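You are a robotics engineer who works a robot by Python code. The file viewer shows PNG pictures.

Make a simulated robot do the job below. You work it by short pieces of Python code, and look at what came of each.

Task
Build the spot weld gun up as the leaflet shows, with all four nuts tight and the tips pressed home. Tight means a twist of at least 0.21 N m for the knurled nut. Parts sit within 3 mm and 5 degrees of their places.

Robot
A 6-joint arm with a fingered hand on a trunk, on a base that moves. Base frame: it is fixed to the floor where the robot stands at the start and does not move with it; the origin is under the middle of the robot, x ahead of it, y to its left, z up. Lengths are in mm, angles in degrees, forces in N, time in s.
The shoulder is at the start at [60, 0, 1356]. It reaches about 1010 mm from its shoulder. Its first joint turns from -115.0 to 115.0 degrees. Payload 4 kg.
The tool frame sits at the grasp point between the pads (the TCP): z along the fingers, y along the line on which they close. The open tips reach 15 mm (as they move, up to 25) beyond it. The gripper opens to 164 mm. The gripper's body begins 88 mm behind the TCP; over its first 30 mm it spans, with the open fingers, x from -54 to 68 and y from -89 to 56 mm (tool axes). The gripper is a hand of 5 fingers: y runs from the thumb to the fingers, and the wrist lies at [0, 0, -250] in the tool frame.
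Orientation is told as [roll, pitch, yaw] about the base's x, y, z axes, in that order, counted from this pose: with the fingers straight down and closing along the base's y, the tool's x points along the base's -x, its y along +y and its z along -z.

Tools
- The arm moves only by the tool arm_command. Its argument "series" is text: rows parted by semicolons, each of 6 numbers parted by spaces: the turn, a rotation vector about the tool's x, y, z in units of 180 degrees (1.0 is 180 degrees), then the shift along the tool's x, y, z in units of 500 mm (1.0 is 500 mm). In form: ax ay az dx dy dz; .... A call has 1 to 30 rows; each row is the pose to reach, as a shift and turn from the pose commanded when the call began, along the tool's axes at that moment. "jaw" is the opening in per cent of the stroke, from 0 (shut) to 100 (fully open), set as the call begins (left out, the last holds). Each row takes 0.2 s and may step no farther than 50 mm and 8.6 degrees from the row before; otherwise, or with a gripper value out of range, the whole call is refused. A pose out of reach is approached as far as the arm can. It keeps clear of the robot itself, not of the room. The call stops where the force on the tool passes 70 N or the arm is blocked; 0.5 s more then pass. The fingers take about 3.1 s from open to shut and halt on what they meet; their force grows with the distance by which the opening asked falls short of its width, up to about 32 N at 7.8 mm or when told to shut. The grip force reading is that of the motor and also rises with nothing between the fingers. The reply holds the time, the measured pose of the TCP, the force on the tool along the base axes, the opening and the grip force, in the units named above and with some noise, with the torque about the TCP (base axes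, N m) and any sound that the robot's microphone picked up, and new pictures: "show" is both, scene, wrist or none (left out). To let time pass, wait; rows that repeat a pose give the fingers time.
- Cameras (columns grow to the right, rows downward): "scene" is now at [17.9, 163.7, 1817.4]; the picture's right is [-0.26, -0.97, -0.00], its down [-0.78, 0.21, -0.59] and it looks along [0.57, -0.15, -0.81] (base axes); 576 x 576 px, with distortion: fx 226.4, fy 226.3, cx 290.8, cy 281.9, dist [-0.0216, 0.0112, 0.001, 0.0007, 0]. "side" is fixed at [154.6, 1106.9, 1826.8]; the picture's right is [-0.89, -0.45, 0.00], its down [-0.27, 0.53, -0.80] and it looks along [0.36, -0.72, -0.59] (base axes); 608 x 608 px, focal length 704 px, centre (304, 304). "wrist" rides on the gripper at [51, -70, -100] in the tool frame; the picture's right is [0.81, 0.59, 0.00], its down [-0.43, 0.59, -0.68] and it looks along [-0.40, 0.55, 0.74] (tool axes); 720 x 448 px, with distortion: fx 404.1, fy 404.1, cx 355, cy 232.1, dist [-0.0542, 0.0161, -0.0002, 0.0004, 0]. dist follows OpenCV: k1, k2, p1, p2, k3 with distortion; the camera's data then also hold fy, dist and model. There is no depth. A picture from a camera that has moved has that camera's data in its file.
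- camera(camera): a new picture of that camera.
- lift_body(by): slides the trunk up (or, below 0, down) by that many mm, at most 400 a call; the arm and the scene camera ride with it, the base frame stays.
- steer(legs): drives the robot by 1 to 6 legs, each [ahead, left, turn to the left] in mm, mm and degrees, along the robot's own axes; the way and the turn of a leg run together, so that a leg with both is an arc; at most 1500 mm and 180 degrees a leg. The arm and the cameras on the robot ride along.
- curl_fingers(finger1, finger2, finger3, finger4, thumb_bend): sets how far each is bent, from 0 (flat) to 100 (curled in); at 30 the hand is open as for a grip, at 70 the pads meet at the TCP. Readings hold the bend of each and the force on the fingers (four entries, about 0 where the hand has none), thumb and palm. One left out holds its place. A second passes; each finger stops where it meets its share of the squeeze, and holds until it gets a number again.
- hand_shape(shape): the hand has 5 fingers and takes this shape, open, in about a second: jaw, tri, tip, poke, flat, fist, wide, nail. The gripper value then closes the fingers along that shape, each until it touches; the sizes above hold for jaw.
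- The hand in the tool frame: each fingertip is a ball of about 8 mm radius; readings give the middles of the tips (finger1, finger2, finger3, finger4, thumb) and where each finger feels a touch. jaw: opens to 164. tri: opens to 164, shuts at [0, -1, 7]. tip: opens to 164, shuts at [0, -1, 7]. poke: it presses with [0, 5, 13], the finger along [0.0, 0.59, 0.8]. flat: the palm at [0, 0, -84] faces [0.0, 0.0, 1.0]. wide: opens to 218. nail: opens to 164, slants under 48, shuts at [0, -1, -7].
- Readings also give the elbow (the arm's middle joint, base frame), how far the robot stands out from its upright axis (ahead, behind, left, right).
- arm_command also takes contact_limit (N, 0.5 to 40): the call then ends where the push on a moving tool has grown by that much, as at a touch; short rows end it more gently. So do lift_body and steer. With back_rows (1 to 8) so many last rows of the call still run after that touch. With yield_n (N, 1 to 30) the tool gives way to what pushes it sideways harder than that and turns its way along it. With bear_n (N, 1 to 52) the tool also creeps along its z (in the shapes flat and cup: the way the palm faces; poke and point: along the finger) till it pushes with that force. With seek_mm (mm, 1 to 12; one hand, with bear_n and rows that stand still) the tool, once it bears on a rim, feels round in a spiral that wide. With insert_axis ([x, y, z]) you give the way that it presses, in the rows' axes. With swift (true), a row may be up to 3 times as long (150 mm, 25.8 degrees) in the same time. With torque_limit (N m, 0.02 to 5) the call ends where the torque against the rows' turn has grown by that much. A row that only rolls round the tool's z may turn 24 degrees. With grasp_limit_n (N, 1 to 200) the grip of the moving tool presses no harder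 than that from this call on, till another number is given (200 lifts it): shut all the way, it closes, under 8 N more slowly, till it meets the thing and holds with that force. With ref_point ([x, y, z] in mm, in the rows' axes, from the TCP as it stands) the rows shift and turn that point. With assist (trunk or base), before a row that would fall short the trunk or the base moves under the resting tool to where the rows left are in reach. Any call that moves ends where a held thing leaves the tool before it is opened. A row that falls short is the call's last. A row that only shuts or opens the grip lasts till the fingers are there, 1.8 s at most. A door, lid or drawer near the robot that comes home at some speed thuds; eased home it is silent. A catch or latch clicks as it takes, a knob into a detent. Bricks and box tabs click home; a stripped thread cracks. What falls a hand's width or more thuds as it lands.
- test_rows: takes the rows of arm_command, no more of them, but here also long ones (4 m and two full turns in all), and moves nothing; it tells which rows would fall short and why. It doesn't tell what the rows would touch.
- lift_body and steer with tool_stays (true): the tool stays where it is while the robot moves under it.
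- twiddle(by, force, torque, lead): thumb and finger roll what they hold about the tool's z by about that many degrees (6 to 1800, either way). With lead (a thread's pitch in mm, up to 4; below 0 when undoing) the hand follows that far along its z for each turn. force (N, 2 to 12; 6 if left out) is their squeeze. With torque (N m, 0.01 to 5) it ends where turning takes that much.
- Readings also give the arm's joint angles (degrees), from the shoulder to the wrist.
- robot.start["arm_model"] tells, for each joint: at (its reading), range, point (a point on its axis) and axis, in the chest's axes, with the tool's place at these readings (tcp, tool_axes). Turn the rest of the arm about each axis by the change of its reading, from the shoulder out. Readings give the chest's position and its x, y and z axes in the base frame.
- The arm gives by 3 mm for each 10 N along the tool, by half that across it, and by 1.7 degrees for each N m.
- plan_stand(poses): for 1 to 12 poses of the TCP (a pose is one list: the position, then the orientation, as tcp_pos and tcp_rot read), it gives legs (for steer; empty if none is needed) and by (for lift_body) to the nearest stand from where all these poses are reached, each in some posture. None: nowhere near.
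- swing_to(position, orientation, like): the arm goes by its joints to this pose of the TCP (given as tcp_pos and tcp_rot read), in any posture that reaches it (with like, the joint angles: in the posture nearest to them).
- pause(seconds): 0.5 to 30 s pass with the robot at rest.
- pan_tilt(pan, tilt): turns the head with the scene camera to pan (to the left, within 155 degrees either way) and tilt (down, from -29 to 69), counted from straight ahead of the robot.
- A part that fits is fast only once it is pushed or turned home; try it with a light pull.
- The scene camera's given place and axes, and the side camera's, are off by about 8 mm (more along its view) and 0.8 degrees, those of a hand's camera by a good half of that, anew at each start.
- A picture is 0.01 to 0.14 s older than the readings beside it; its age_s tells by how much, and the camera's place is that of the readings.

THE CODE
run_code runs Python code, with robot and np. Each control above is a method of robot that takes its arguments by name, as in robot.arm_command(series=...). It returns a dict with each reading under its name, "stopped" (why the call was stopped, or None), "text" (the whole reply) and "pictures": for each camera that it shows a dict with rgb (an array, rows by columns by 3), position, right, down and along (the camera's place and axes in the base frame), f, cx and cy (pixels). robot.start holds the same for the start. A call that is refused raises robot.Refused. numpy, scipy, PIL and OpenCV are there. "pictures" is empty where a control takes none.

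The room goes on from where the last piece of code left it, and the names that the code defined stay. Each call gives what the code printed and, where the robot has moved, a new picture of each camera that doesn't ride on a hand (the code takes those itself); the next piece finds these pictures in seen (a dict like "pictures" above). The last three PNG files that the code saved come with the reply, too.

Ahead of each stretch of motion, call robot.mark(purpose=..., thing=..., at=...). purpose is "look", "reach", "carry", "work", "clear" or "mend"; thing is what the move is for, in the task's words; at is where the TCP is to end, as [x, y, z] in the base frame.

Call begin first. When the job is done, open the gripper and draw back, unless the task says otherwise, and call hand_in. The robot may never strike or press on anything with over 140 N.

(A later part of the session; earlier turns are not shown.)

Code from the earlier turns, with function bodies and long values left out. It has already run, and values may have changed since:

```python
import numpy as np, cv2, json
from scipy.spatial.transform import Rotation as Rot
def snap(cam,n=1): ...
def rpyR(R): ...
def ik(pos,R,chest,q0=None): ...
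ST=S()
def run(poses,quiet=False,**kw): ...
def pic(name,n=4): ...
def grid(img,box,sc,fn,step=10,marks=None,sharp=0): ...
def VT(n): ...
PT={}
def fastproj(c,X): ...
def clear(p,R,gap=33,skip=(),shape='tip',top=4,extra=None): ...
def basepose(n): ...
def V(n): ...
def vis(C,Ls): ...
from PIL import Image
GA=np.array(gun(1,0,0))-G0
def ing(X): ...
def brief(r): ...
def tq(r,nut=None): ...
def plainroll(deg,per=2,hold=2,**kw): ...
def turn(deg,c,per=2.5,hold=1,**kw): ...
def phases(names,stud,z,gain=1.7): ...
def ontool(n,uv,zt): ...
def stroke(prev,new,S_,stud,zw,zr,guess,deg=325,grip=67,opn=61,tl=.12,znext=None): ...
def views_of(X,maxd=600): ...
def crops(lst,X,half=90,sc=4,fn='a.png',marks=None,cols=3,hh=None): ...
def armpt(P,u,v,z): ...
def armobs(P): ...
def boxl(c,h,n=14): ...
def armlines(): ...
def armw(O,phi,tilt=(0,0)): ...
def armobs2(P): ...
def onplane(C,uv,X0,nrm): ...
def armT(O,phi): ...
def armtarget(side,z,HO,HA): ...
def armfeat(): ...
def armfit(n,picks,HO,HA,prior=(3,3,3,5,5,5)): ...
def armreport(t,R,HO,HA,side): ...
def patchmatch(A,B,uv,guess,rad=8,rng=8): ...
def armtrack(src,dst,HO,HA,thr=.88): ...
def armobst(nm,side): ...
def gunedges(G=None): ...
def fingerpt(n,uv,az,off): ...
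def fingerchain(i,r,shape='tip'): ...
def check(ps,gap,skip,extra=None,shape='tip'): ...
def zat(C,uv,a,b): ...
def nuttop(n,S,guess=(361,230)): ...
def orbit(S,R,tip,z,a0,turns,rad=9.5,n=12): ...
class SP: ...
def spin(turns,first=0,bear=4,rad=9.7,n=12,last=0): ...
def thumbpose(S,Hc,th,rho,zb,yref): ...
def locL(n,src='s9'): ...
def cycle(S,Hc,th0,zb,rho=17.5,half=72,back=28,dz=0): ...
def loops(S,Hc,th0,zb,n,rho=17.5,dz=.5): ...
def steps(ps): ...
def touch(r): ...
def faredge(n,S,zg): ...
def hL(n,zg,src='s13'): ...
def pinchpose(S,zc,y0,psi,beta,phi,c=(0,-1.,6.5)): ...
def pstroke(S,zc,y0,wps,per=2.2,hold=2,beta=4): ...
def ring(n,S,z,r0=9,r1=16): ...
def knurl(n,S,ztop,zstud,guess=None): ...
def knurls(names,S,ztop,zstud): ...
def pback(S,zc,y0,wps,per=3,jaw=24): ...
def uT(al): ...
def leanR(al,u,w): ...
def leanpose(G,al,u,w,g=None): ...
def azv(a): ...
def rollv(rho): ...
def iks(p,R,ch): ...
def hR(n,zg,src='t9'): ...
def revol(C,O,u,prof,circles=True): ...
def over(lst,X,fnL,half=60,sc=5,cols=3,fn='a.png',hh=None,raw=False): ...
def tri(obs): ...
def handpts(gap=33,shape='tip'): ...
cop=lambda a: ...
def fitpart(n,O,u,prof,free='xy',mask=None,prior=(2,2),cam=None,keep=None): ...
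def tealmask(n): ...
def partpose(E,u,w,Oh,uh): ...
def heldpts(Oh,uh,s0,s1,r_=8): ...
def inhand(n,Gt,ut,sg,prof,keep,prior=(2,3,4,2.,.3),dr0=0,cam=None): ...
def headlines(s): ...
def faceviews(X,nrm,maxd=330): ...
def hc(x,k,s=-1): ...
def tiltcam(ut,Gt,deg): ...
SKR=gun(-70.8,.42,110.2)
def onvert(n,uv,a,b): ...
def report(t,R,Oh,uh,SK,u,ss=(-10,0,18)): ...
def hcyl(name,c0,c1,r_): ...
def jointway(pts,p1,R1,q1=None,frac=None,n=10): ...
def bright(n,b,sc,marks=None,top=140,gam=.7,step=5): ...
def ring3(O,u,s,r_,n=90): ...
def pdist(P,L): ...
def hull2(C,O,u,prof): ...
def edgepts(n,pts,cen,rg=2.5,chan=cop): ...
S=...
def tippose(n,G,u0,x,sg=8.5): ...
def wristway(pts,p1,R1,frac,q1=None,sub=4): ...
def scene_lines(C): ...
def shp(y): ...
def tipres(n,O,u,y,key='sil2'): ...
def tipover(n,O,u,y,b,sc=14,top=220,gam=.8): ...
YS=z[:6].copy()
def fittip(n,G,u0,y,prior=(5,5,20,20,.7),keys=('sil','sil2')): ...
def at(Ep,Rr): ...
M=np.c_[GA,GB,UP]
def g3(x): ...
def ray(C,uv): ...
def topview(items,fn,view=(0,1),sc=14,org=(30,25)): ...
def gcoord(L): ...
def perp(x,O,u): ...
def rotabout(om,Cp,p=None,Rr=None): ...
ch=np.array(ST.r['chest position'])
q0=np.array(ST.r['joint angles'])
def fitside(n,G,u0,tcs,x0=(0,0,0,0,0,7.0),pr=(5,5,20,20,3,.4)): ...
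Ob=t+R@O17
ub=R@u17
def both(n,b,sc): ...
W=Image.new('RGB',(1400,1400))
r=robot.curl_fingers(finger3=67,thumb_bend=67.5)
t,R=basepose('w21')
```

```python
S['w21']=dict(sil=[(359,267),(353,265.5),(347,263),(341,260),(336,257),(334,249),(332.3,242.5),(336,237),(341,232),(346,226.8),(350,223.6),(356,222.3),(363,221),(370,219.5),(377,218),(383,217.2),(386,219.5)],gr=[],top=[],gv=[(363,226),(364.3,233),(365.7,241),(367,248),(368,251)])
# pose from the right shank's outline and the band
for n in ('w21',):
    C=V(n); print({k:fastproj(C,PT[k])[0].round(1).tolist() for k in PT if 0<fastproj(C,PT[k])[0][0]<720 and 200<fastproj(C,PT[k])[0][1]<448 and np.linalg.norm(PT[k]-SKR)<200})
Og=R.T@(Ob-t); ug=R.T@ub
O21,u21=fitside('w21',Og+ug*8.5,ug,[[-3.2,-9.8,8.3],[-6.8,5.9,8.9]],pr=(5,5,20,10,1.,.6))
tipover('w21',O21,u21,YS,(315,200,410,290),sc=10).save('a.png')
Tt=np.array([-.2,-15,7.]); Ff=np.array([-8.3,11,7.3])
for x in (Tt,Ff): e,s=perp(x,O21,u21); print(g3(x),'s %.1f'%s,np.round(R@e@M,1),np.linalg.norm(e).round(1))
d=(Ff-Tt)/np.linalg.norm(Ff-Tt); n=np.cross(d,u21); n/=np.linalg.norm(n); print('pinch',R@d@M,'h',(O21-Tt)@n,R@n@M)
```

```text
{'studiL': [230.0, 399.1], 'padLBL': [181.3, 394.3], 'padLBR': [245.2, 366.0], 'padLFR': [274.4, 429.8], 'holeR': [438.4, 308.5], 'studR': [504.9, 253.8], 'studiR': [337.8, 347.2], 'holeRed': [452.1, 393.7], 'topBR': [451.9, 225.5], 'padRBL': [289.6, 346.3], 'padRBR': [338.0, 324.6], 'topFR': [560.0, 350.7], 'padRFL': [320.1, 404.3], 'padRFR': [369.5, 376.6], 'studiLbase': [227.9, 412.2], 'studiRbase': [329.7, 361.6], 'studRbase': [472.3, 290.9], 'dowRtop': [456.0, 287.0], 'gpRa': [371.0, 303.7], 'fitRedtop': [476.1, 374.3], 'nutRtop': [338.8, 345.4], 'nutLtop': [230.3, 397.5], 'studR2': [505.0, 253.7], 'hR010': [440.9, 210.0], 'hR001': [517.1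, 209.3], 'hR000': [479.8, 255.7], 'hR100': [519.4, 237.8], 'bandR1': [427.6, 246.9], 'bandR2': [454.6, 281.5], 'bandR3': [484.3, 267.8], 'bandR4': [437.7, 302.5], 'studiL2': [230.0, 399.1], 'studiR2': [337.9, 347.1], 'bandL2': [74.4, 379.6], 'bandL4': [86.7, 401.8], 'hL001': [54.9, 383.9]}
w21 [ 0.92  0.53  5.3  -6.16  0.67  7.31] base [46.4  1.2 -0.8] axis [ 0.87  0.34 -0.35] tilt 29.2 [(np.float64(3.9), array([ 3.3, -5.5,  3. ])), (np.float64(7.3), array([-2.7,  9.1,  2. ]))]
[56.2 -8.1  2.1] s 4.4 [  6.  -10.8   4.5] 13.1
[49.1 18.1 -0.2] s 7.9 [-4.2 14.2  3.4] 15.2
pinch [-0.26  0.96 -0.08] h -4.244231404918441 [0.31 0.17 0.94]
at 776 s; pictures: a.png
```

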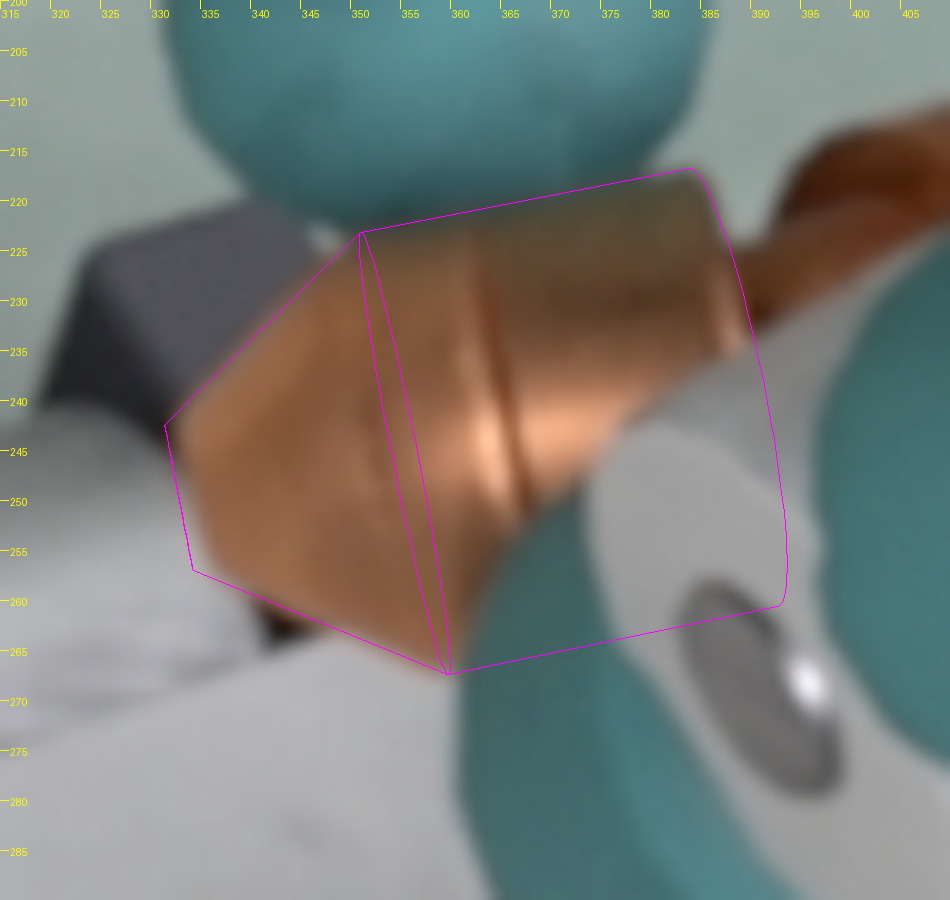

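```python
ST.p=t.copy(); ST.R=R.copy(); Rc=R.copy(); Ob=t+R@O21; ub=R@u21
dn=M@np.array([0.1,-.15,-.98])*3.2
robot.mark(purpose='mend',thing='pointed tip',at=list(np.round(t+dn,1)))
r=run([(t+dn*f_,Rc) for f_ in (.25,.55,.85,1)],quiet=True); brief(r); print(np.array(r['ft_force'])@M, touch(r), r['fingertips'])
pic('w22',3); t,R=basepose('w22'); print(t,ST.p)
both('w22',(170,180,450,330),5).save('a.png')
bright('w22',(315,190,420,280),10,top=220,gam=.8).save('b.png')
```

```text
t 777.3 | stop None | pos [623.2, 46.3, 1038.1] rot [-9.3, -14.8, -89.2] j6 32.7 | F [-1.4, 1.3, 3.2] T [-0.02, 0.04, -0.02] | gap 100.3 bend [0.0, 10.0, 68.0, 100.0, 67.0] ff [0.1, 0.0, 3.8, 0.1, 5.5, 0.0] | 
[ 1.22 -1.47  3.2 ] [-, -, [-4.4, 5.3, 8.2], -, [-2.2, -10.8, 8.6]] [[112.6, -37.7, -11.3], [66.3, 92.7, -8.2], [-6.0, 9.8, 5.9], [19.5, 5.3, -46.7], [0.3, -16.2, 7.9]]
[ 622.51   46.65 1038.38] [ 621.26   47.   1036.45]
at 777 s; pictures: scene, side, a.png, b.png
```

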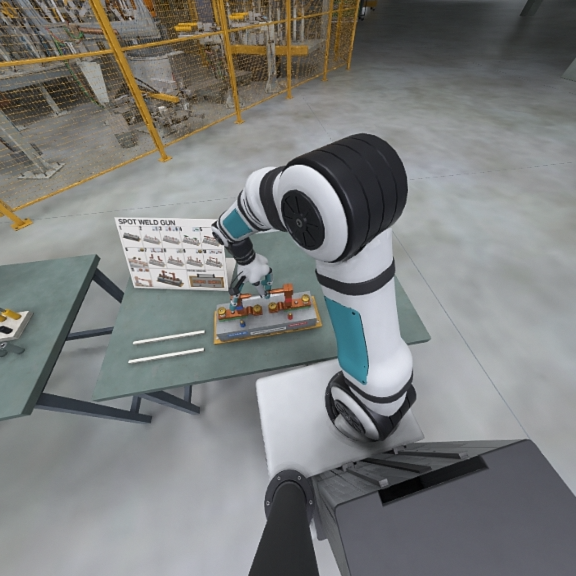

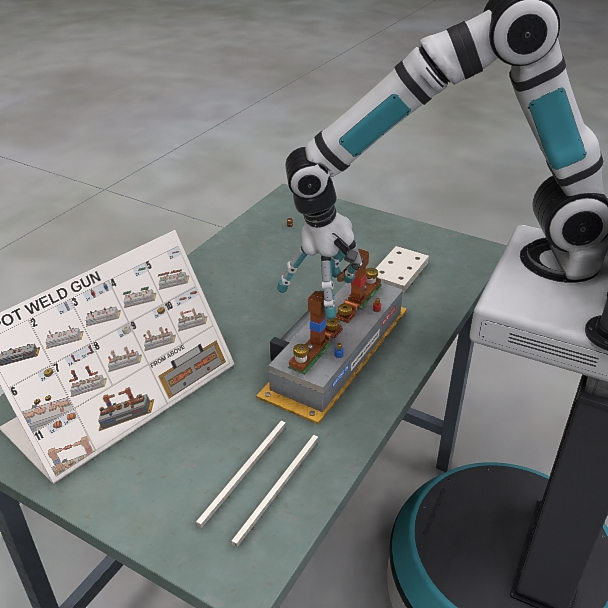

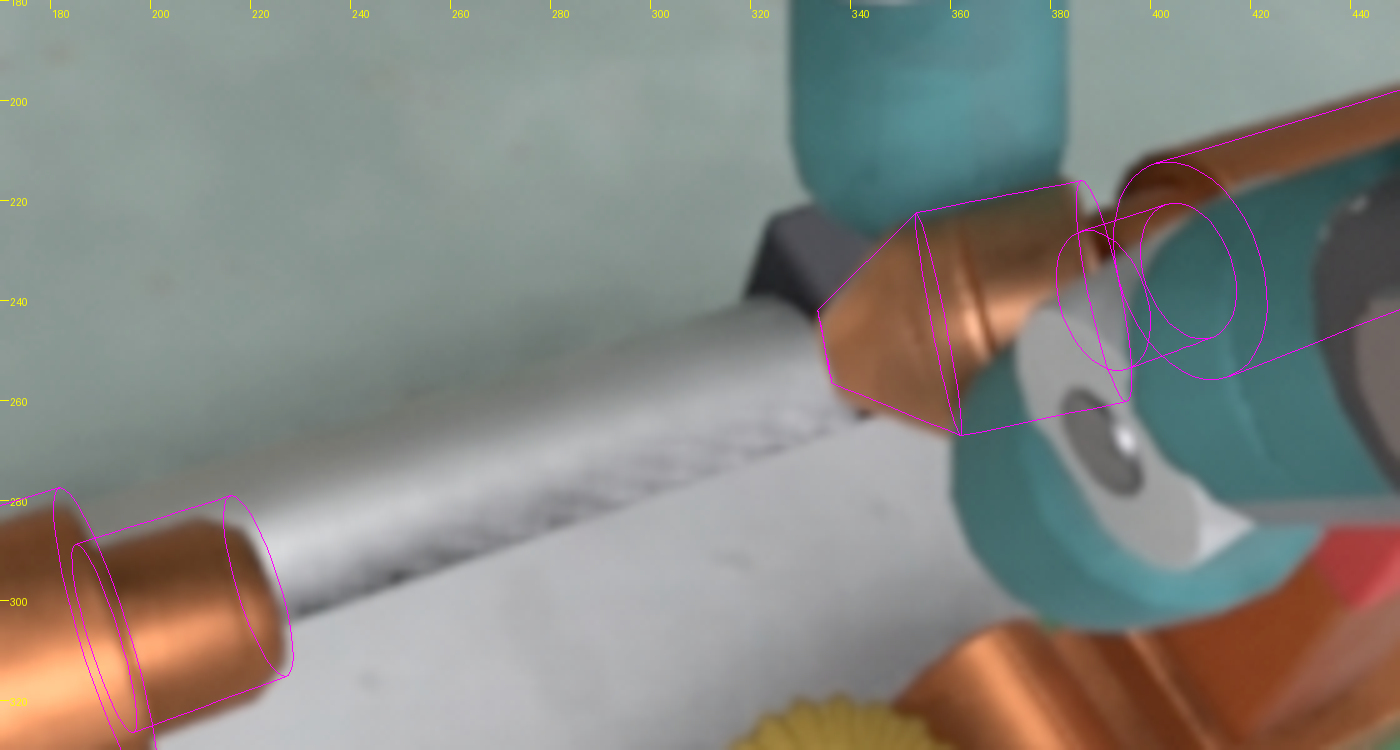

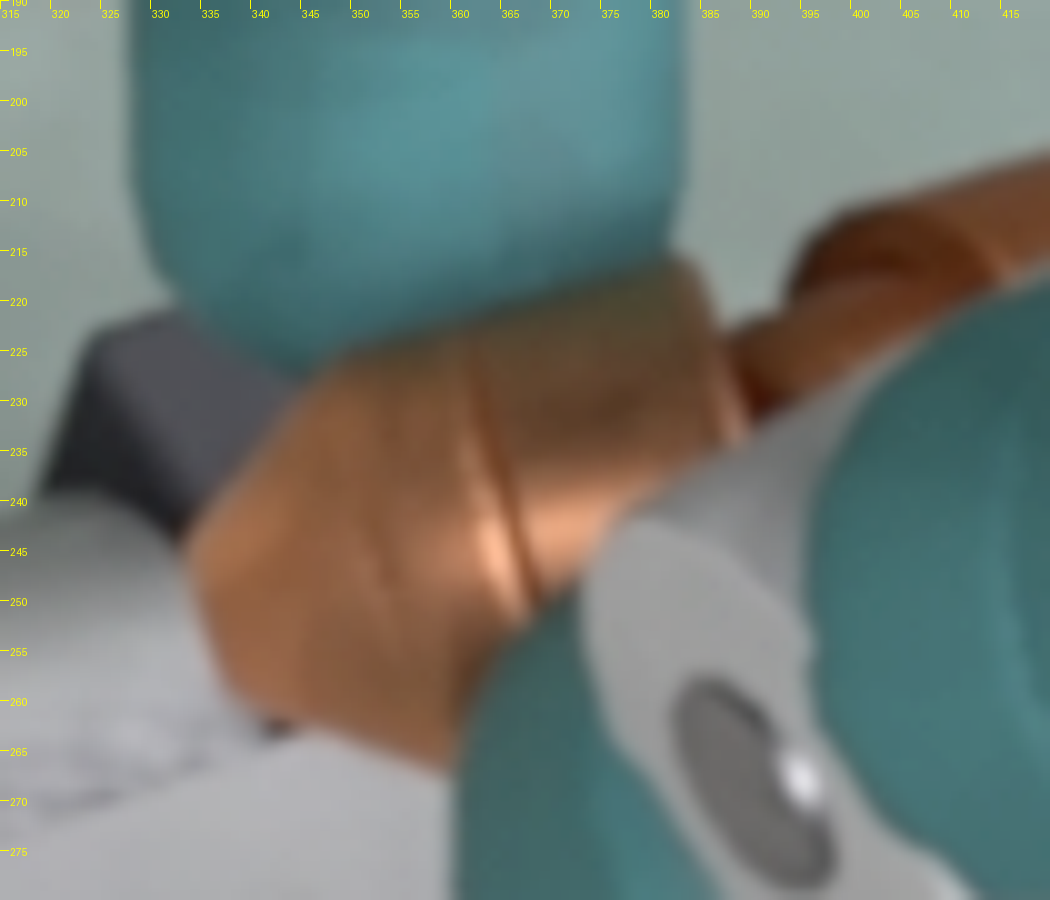

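```python
S['w22']=dict(sil=[(359,267.3),(353,265.3),(347,263),(341,261.3),(337,258.5),(335,252),(333,246),(336,240),(341,233.8),(346,228),(350,224.8),(356,222.8),(363,221),(370,218.8),(377,216.8),(382,215.5),(385.5,218.5)],gr=[],top=[],gv=[(362.5,225),(364,233),(366,241),(367.7,247),(368.8,250)])
Og=R.T@(Ob-t); ug=R.T@ub
O22,u22=fitside('w22',Og+ug*8.5,ug,[[-2.2,-10.8,8.6],[-4.4,5.3,8.2]],pr=(5,5,20,10,1.,.6))
tipover('w22',O22,u22,YS,(315,200,410,290),sc=10).save('a.png')
Tt=np.array([.1,-15.8,7.6]); Ff=np.array([-6,9.8,6.2])
for x in (Tt,Ff): e,s=perp(x,O22,u22); print(g3(x),'s %.1f'%s,np.round(R@e@M,1),np.linalg.norm(e).round(1))
d=(Ff-Tt)/np.linalg.norm(Ff-Tt); n=np.cross(d,u22); n/=np.linalg.norm(n); print('pinch',R@d@M,'h',(O22-Tt)@n,R@n@M, 'u tool',u22)
Ob=t+R@O22; ub=R@u22
rv=np.cross(ub,GA); rv*=np.arcsin(np.linalg.norm(rv))/np.linalg.norm(rv); print(np.degrees(rv)@M)
for f_ in (.5,.75,1):
    Q=Rot.from_rotvec(rv*f_).as_matrix(); p=Ob+Q@(t-Ob); Rr=Q@R; q,ok=ik(p,Rr,ch,q0); print(f_,rpyR(Rr),q.round(),ok,clear(p,Rr,12,('shankR',),'two',4),clear(p-GA*8,Rr,12,('shankR',),'two',2))
```

```text
w22 [0.1  0.5  3.79 0.09 0.27 8.62] base [46.6  1.8 -0.9] axis [ 0.88  0.29 -0.39] tilt 28.7 [(np.float64(5.0), array([ 3.1, -6.5,  2.1])), (np.float64(8.8), array([-1.9,  8.5,  2. ]))]
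[56.4 -8.2  0.4] s 5.2 [  5.2 -11.6   3.3] 13.1
[51.6 17.7 -0.7] s 8.8 [-2.7 13.3  3.6] 14.1
pinch [-0.18  0.98 -0.04] h -3.771261824404999 [0.37 0.11 0.92] u tool [0.92 0.37 0.1 ]
[ 0.   23.05 17.05]
0.5 [ -7.66  -3.34 -80.89] [-22.  14.   0. 119.  -2.  55.  14.] True [(22.6, 'aLhead', 'f1'), (33.0, 'shankL', 'f1'), (37.2, 'aRhead', 'f4'), (38.1, 'aLpost', 'f1')] [(22.6, 'aLhead', 'f1'), (32.1, 'shankL', 'f1')]
0.75 [ -6.22   2.24 -76.64] [-19.  13.   0. 121.   4.  52.   3.] True [(33.0, 'aRhead', 'f4'), (33.9, 'aLhead', 'f1'), (43.6, 'shankL', 'f1'), (50.1, 'aRpost', 'f3')] [(28.6, 'aRhead', 'f4'), (34.0, 'aLhead', 'f1')]
1 [ -4.35   7.69 -72.21] [-16.  12.   0. 122.  10.  51.  -9.] True [(28.7, 'aRhead', 'f4'), (44.0, 'shankL', 'f3'), (44.2, 'aLhead', 'f2'), (50.2, 'aRpost', 'th')] [(24.8, 'aRhead', 'f4'), (42.8, 'aRpost', 'th')]
at 777 s; pictures: a.png
```

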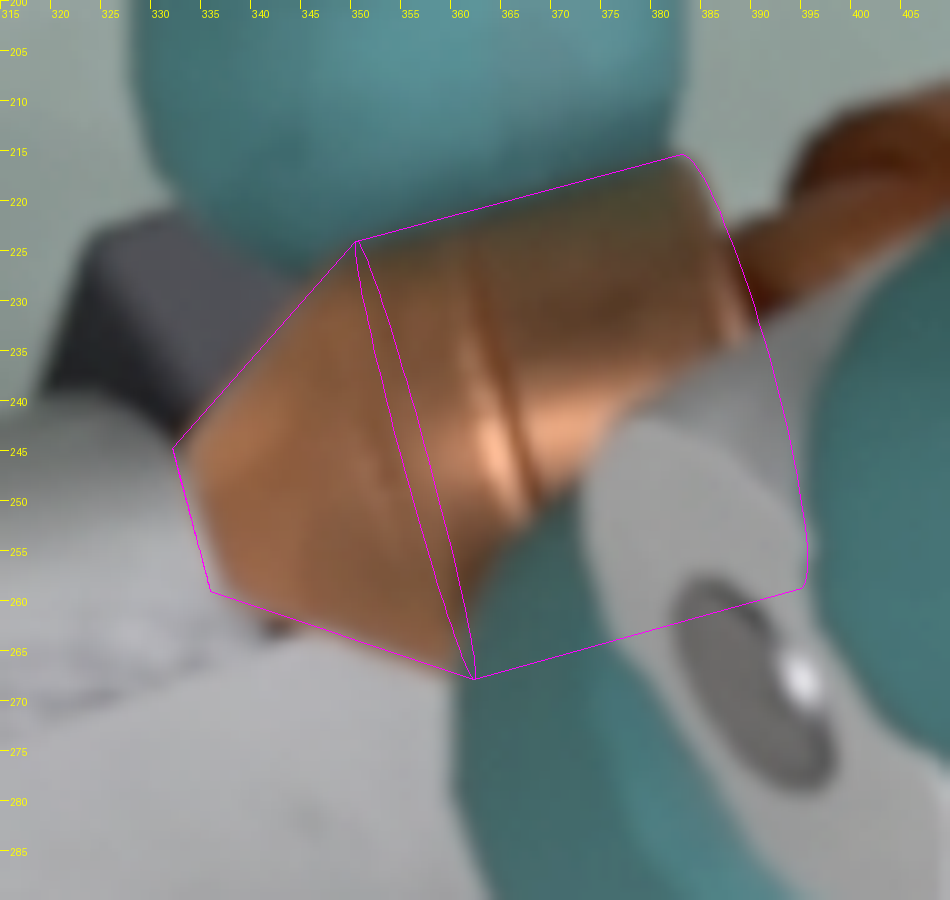

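```python
ST.p=t.copy(); ST.R=R.copy()
Pv=SKR+M@np.array([47,1.1,-.25]); Mid_t=(Tt+Ff)/2; Mid=t+R@Mid_t
Qt=lambda f_:Rot.from_rotvec(rv*f_).as_matrix()
Qh=lambda f_:Rot.from_rotvec(M@np.radians([0,20,10])*f_).as_matrix()
un=M@np.array([-.2,-1.1,2.0])
def swing(f_,g_):
    Rr=Qh(f_)@R0s; return (Pv+Qt(f_)@(Mid0-Pv)+un*g_-Rr@Mid_t,Rr)
R0s=R.copy(); Mid0=Mid.copy()
ps=[swing(0,.5),swing(.05,1),swing(.15,1),swing(.28,1),swing(.42,1),swing(.5,1)]
robot.mark(purpose='mend',thing='pointed tip',at=list(np.round(ps[-1][0],1)))
r=run(ps,quiet=True); brief(r); print(np.array(r['ft_force'])@M, touch(r), r['fingertips'])
pic('w23',3); t,R=basepose('w23'); print(t,ST.p)
Ob=Pv+Qt(.5)@(Ob-Pv); ub=Qt(.5)@ub
both('w23',(170,180,450,350),5).save('a.png')
bright('w23',(315,190,420,280),10,top=220,gam=.8).save('b.png')
```

```text
t 779.2 | stop stopped in row 6: the held thing left the tool; the commanded pose is now the measured one | pos [619.0, 46.1, 1041.5] rot [-8.5, -5.2, -84.3] j6 19.0 | F [0.4, 0.0, 0.5] T [0.0, 0.01, 0.04] | gap 100.1 bend [0.0, 10.0, 66.0, 100.0, 67.0] ff [0.0, 0.1, 0.2, 0.0, 0.9, 0.0] | 
[0.02 0.4  0.5 ] [-, -, -, -, [-3.1, -8.5, 9.9]] [[112.6, -37.7, -11.3], [66.3, 92.7, -8.2], [-9.4, 11.5, 7.2], [19.5, 5.3, -46.7], [0.3, -14.4, 7.2]]
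[ 618.85   46.83 1041.04] [ 619.    46.1 1041.5]
at 779 s; pictures: scene, side, a.png, b.png
```

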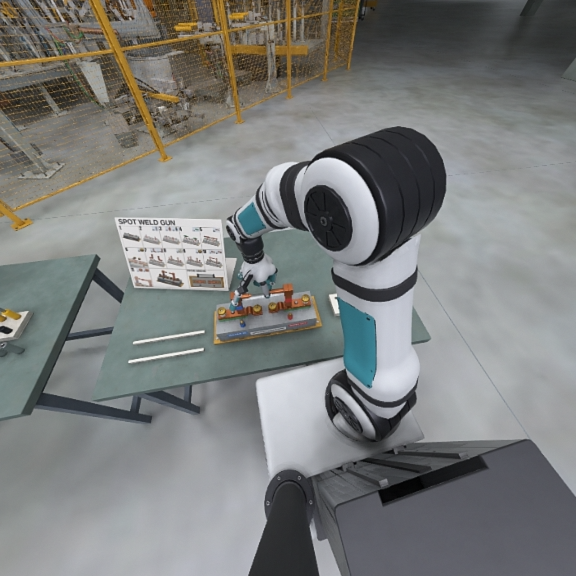

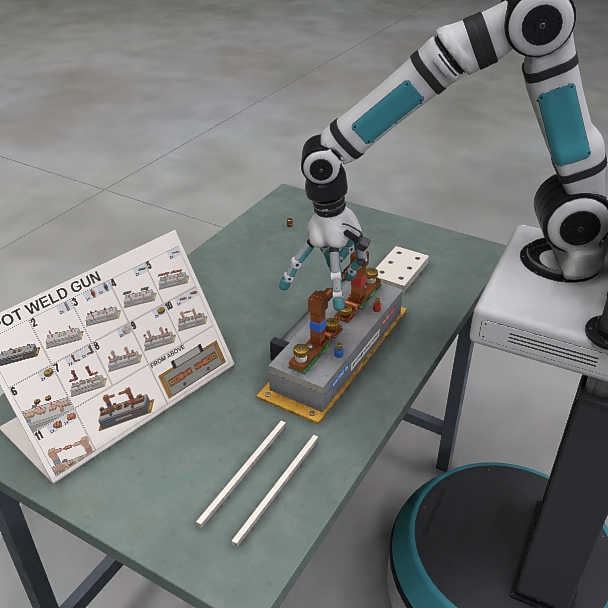

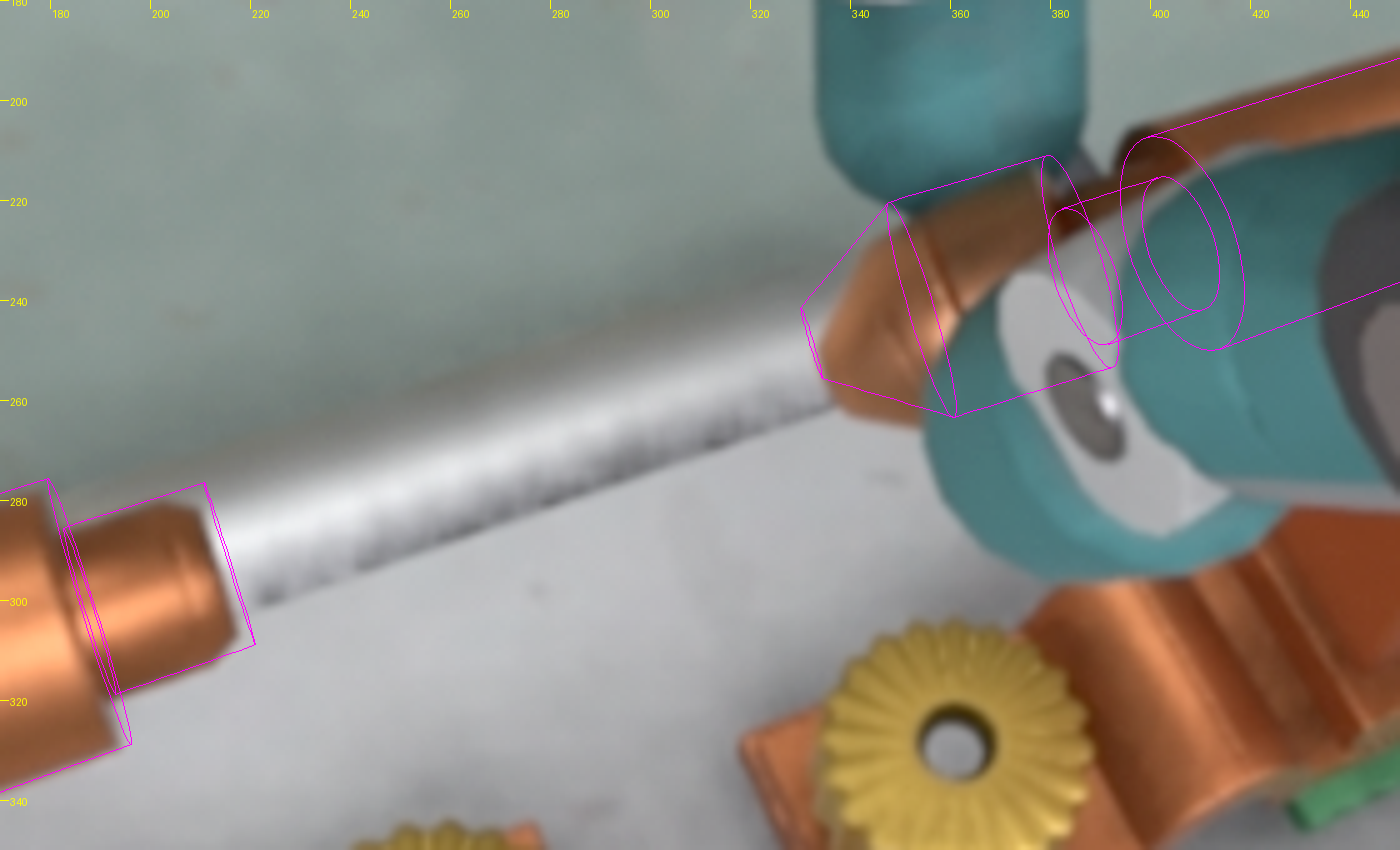

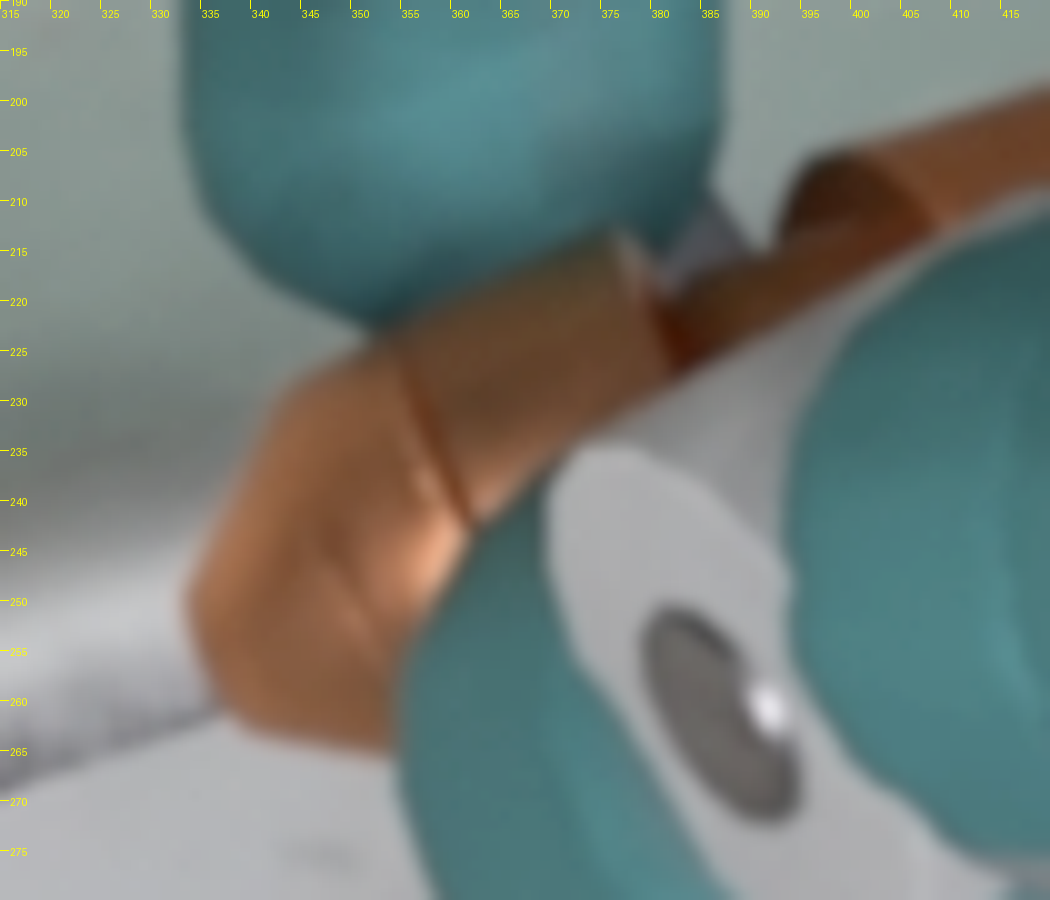

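```python
S['w23']=dict(sil=[(353,265.8),(347,265),(341,263.5),(337,260.5),(334.5,255),(333.3,250),(335.5,244),(339,237),(342,231),(346,227),(352,223.5),(358,220.5),(364,217.5),(370,214.8),(375,213),(378,214.5),(380.3,219)],gr=[],top=[],gv=[(355.3,227),(357.5,233),(360,238.5),(362,242)])
Og=R.T@(Ob-t); ug=R.T@ub
C=VT('w23'); vv=Og-C['position']; vv/=np.linalg.norm(vv)
for k in (.3,.6):
    ui=ug+vv*k; ui/=np.linalg.norm(ui)
    O23,u23=fitside('w23',Og+ui*8.5,ui,[[-3.1,-8.5,9.9]],pr=(5,5,20,20,3.,.3))
tipover('w23',O23,u23,YS,(315,200,410,290),sc=10).save('a.png')
Tt=np.array([.3,-14.4,7.2]); Ff=np.array([-9.4,11.5,7.2])
for x in (Tt,Ff): e,s=perp(x,O23,u23); print(g3(x),'s %.1f'%s,np.round(R@e@M,1),np.linalg.norm(e).round(1))
d=(Ff-Tt)/np.linalg.norm(Ff-Tt); n=np.cross(d,u23); n/=np.linalg.norm(n); print('pinch',R@d@M,'h',(O23-Tt)@n,R@n@M, 'u tool',u23,'view',R@vv@M)
items=[]
for s,r_ in [(30,8),(39.7,8),(39.7,5),(46.5,5),(47.7,3.8)]: items.append((ring3(np.zeros(3),np.array([1.,0,0]),s,r_),'black'))
for s,r_ in shp(YS)+[(0,5.2),(8,5.2)]: items.append((gcoord(ring3(O23,u23,s,r_)),'orange'))
for x,c in ((Tt,'blue'),(Ff,'green')):
    for ax in np.eye(3): items.append((ring3(g3(x),ax,0,6),c))
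W=Image.new('RGB',(1520,640)); W.paste(topview(items,None),(0,0)); W.paste(topview(items,None,view=(0,2),org=(30,20)),(760,0)); W.save('b.png')
sc_=snap('scene',3); u_=fastproj(sc_,SKR+GA*50)[0] if False else None
sd=snap('side',3); Image.fromarray(sd['rgb'][240:320,300:390]).resize((900,800),Image.BICUBIC).save('c.png')
```

```text
w23 [ 1.3   0.34 10.06  4.7  -0.66  6.97] base [47.9  1.5 -0. ] axis [ 0.8   0.17 -0.58] tilt 37.0 [(np.float64(3.6), array([ 2.6, -6.5,  1.7]))]
w23 [  1.3    1.06  10.24 -11.65  -2.85   6.95] base [47.9  1.6 -0.1] axis [ 0.8   0.17 -0.58] tilt 37.2 [(np.float64(3.5), array([ 2.7, -6.5,  1.8]))]
[ 56.2 -10.3   2.9] s 2.9 [  6.  -12.4   4.7] 14.5
[50.3 16.6 -0.1] s 4.4 [-1.1 14.3  2.6] 14.5
pinch [-0.21  0.97 -0.11] h -4.481745779590334 [0.55 0.21 0.81] u tool [0.81 0.36 0.46] view [-0.43  0.45 -0.78]
at 779 s; pictures: a.png, b.png, c.png
```

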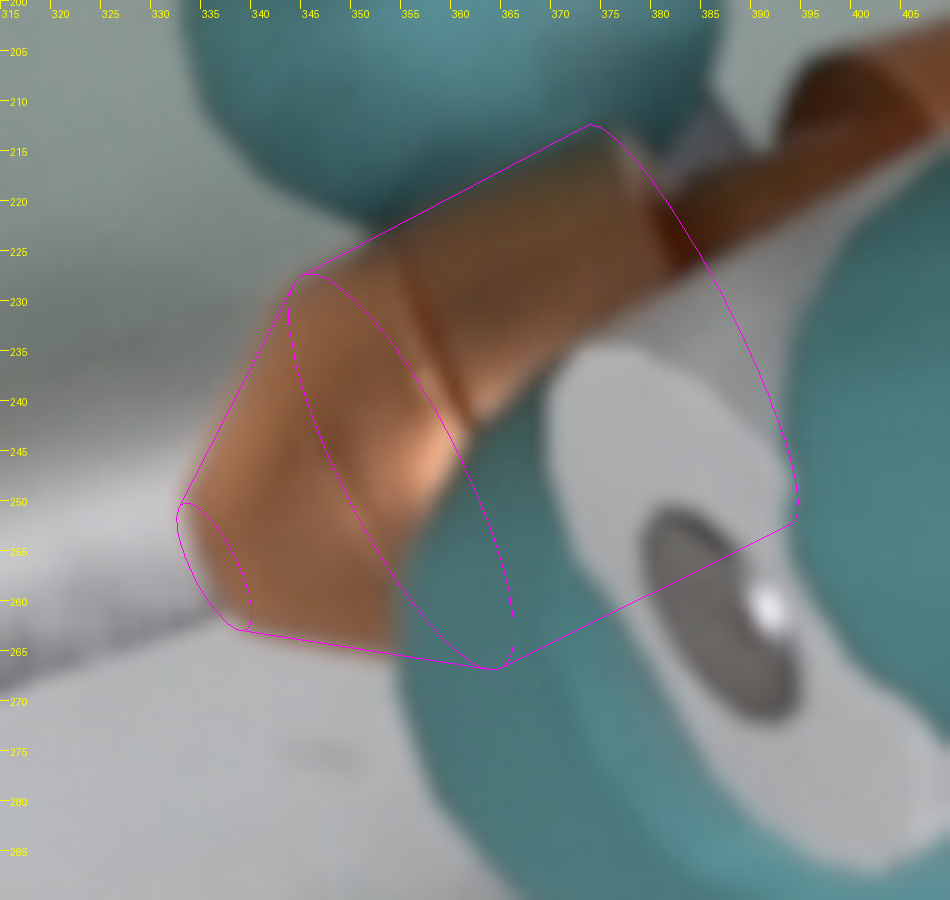

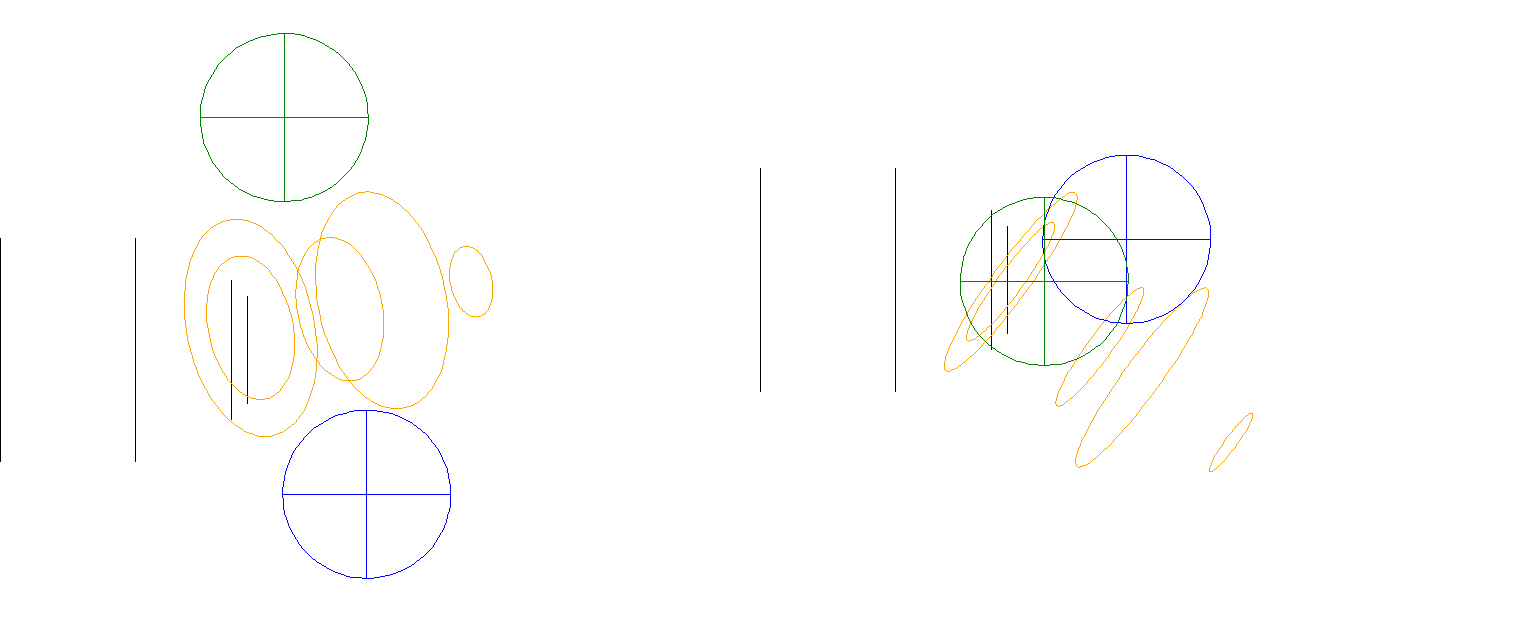

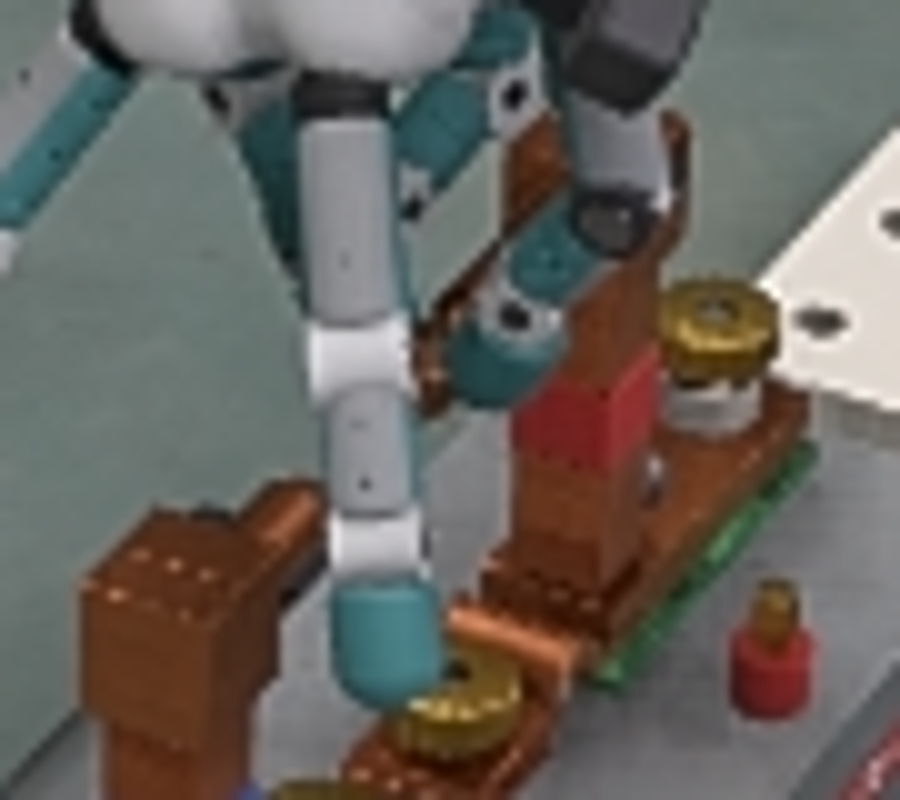

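```python
ST.p=t.copy(); ST.R=R.copy(); Rc=R.copy(); Ob=t+R@O23; ub=R@u23
dn=M@np.array([-2.3,-1.0,-6.2])
robot.mark(purpose='mend',thing='pointed tip',at=list(np.round(t+dn,1)))
r=run([(t+dn*f_,Rc) for f_ in (.35,.75,1)],quiet=True); brief(r); print(np.array(r['ft_force'])@M, touch(r), r['fingertips'])
pic('w24',2); t,R=basepose('w24'); print(t,ST.p)
both('w24',(170,170,450,340),5).save('a.png')
bright('w24',(315,180,420,275),10,top=220,gam=.8).save('b.png')
```

```text
t 780.3 | stop None | pos [618.0, 44.3, 1035.2] rot [-8.5, -5.2, -84.3] j6 18.9 | F [-0.6, 0.7, -0.4] T [-0.01, -0.03, 0.03] | gap 100.2 bend [0.0, 10.0, 66.0, 100.0, 66.0] ff [0.0, 0.0, 2.4, 0.0, 3.2, 0.0] | 
[ 0.66 -0.64 -0.4 ] [-, -, [-7.1, 6.8, 6.8], -, [-1.0, -8.0, 3.8]] [[112.6, -37.7, -11.3], [66.3, 92.7, -8.2], [-9.4, 11.5, 7.2], [19.5, 5.3, -46.7], [0.5, -14.4, 4.7]]
[ 617.79   44.07 1034.29] [ 617.72   44.59 1034.84]
at 780 s; pictures: scene, side, a.png, b.png
```

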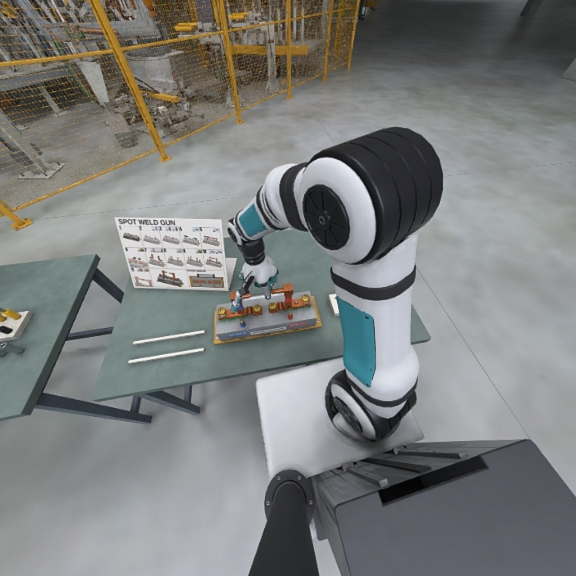

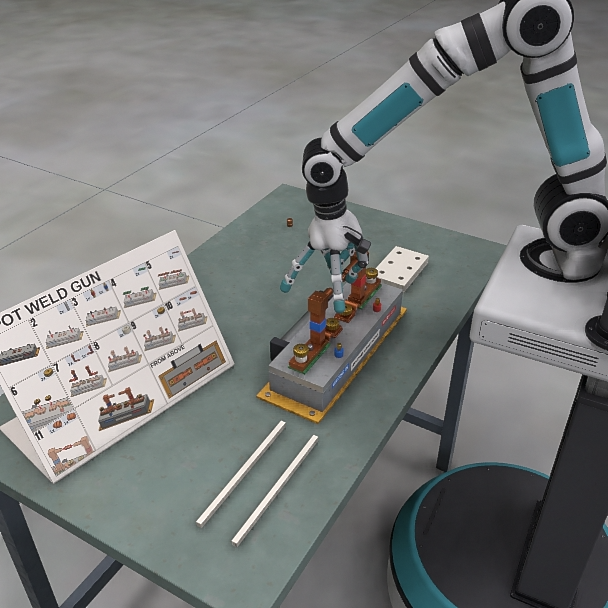

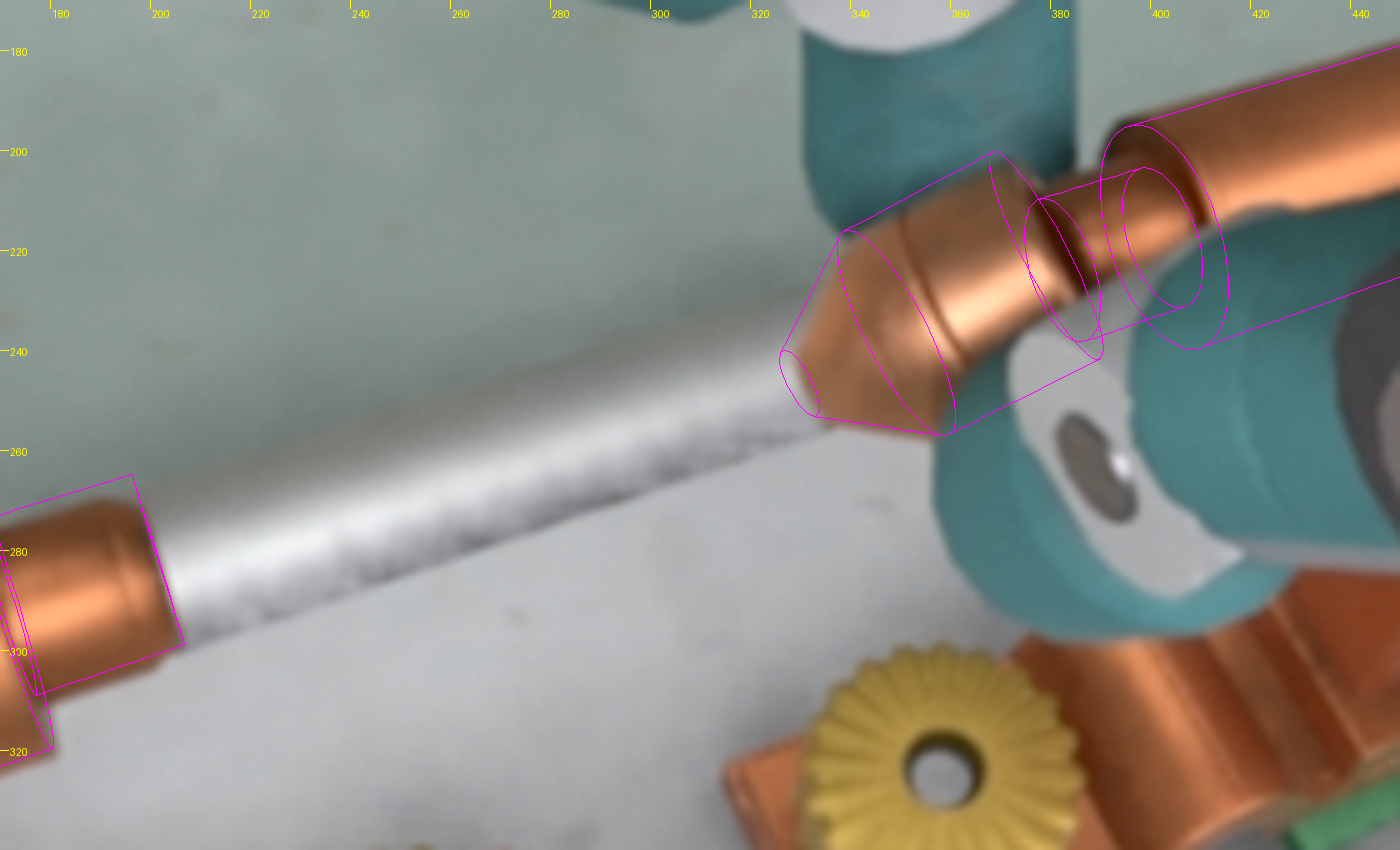

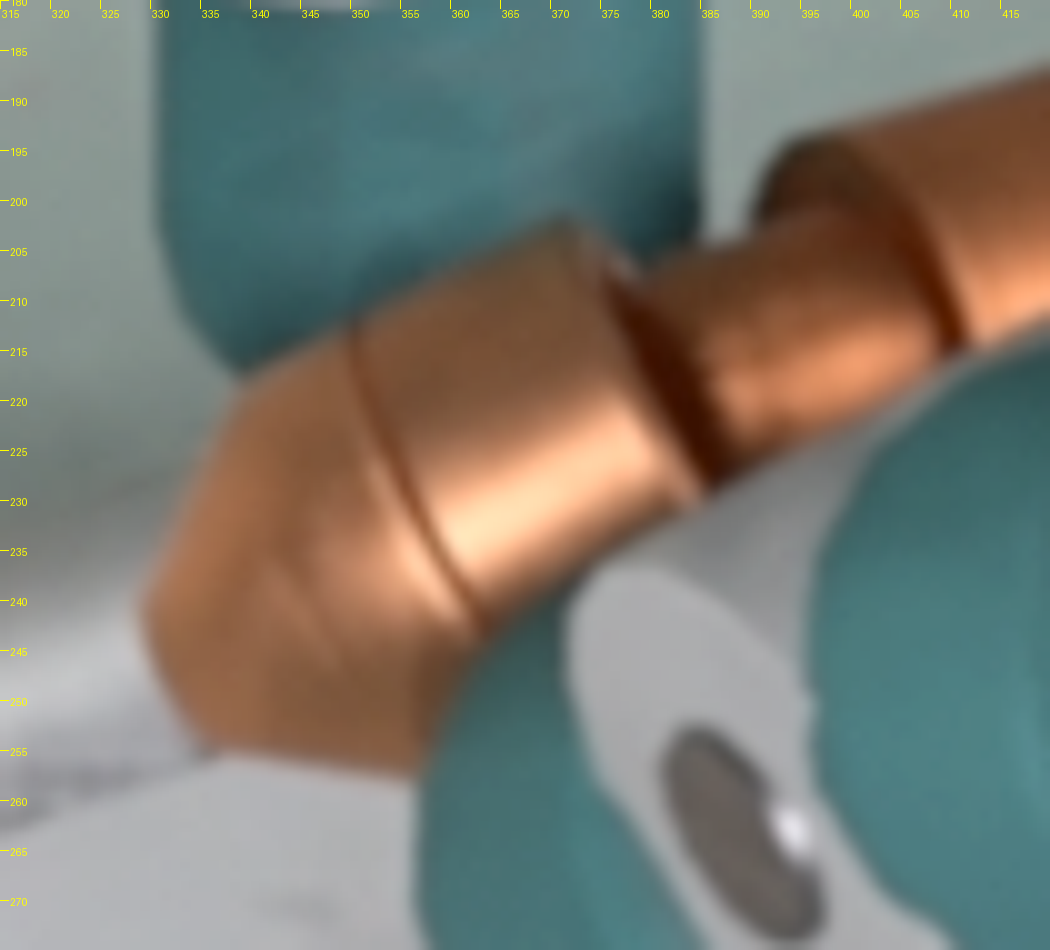

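```python
r=robot.curl_fingers(finger3=68.3,thumb_bend=68.3); ST.r=r; brief(r); print(np.array(r.get('mean force',r['ft_force']))@M,np.array(r['ft_force'])@M, touch(r), r['fingertips'])
pic('w25',3); t,R=basepose('w25'); print(t)
both('w25',(170,170,450,340),5).save('a.png')
bright('w25',(315,180,420,275),10,top=220,gam=.8).save('b.png')
```

```text
t 781.8 | stop None | pos [618.2, 43.9, 1035.2] rot [-8.5, -5.2, -84.3] j6 18.9 | F [-0.48, 0.03, 0.53] T [0.01, -0.02, 0.04] | gap 101.4 bend [0.0, 10.0, 69.0, 100.0, 69.0] ff [0.0, 0.0, 0.0, 0.0, 0.0, 0.1] | 
[ 0.   -0.48  0.53] [-1.34 -0.62 -0.7 ]  [[112.6, -37.7, -11.3], [66.3, 92.7, -8.2], [-6.7, 9.4, 7.1], [19.5, 5.3, -46.7], [-0.6, -12.1, 6.7]]
[ 618.02   43.61 1034.29]
at 782 s; pictures: scene, side, a.png, b.png
```

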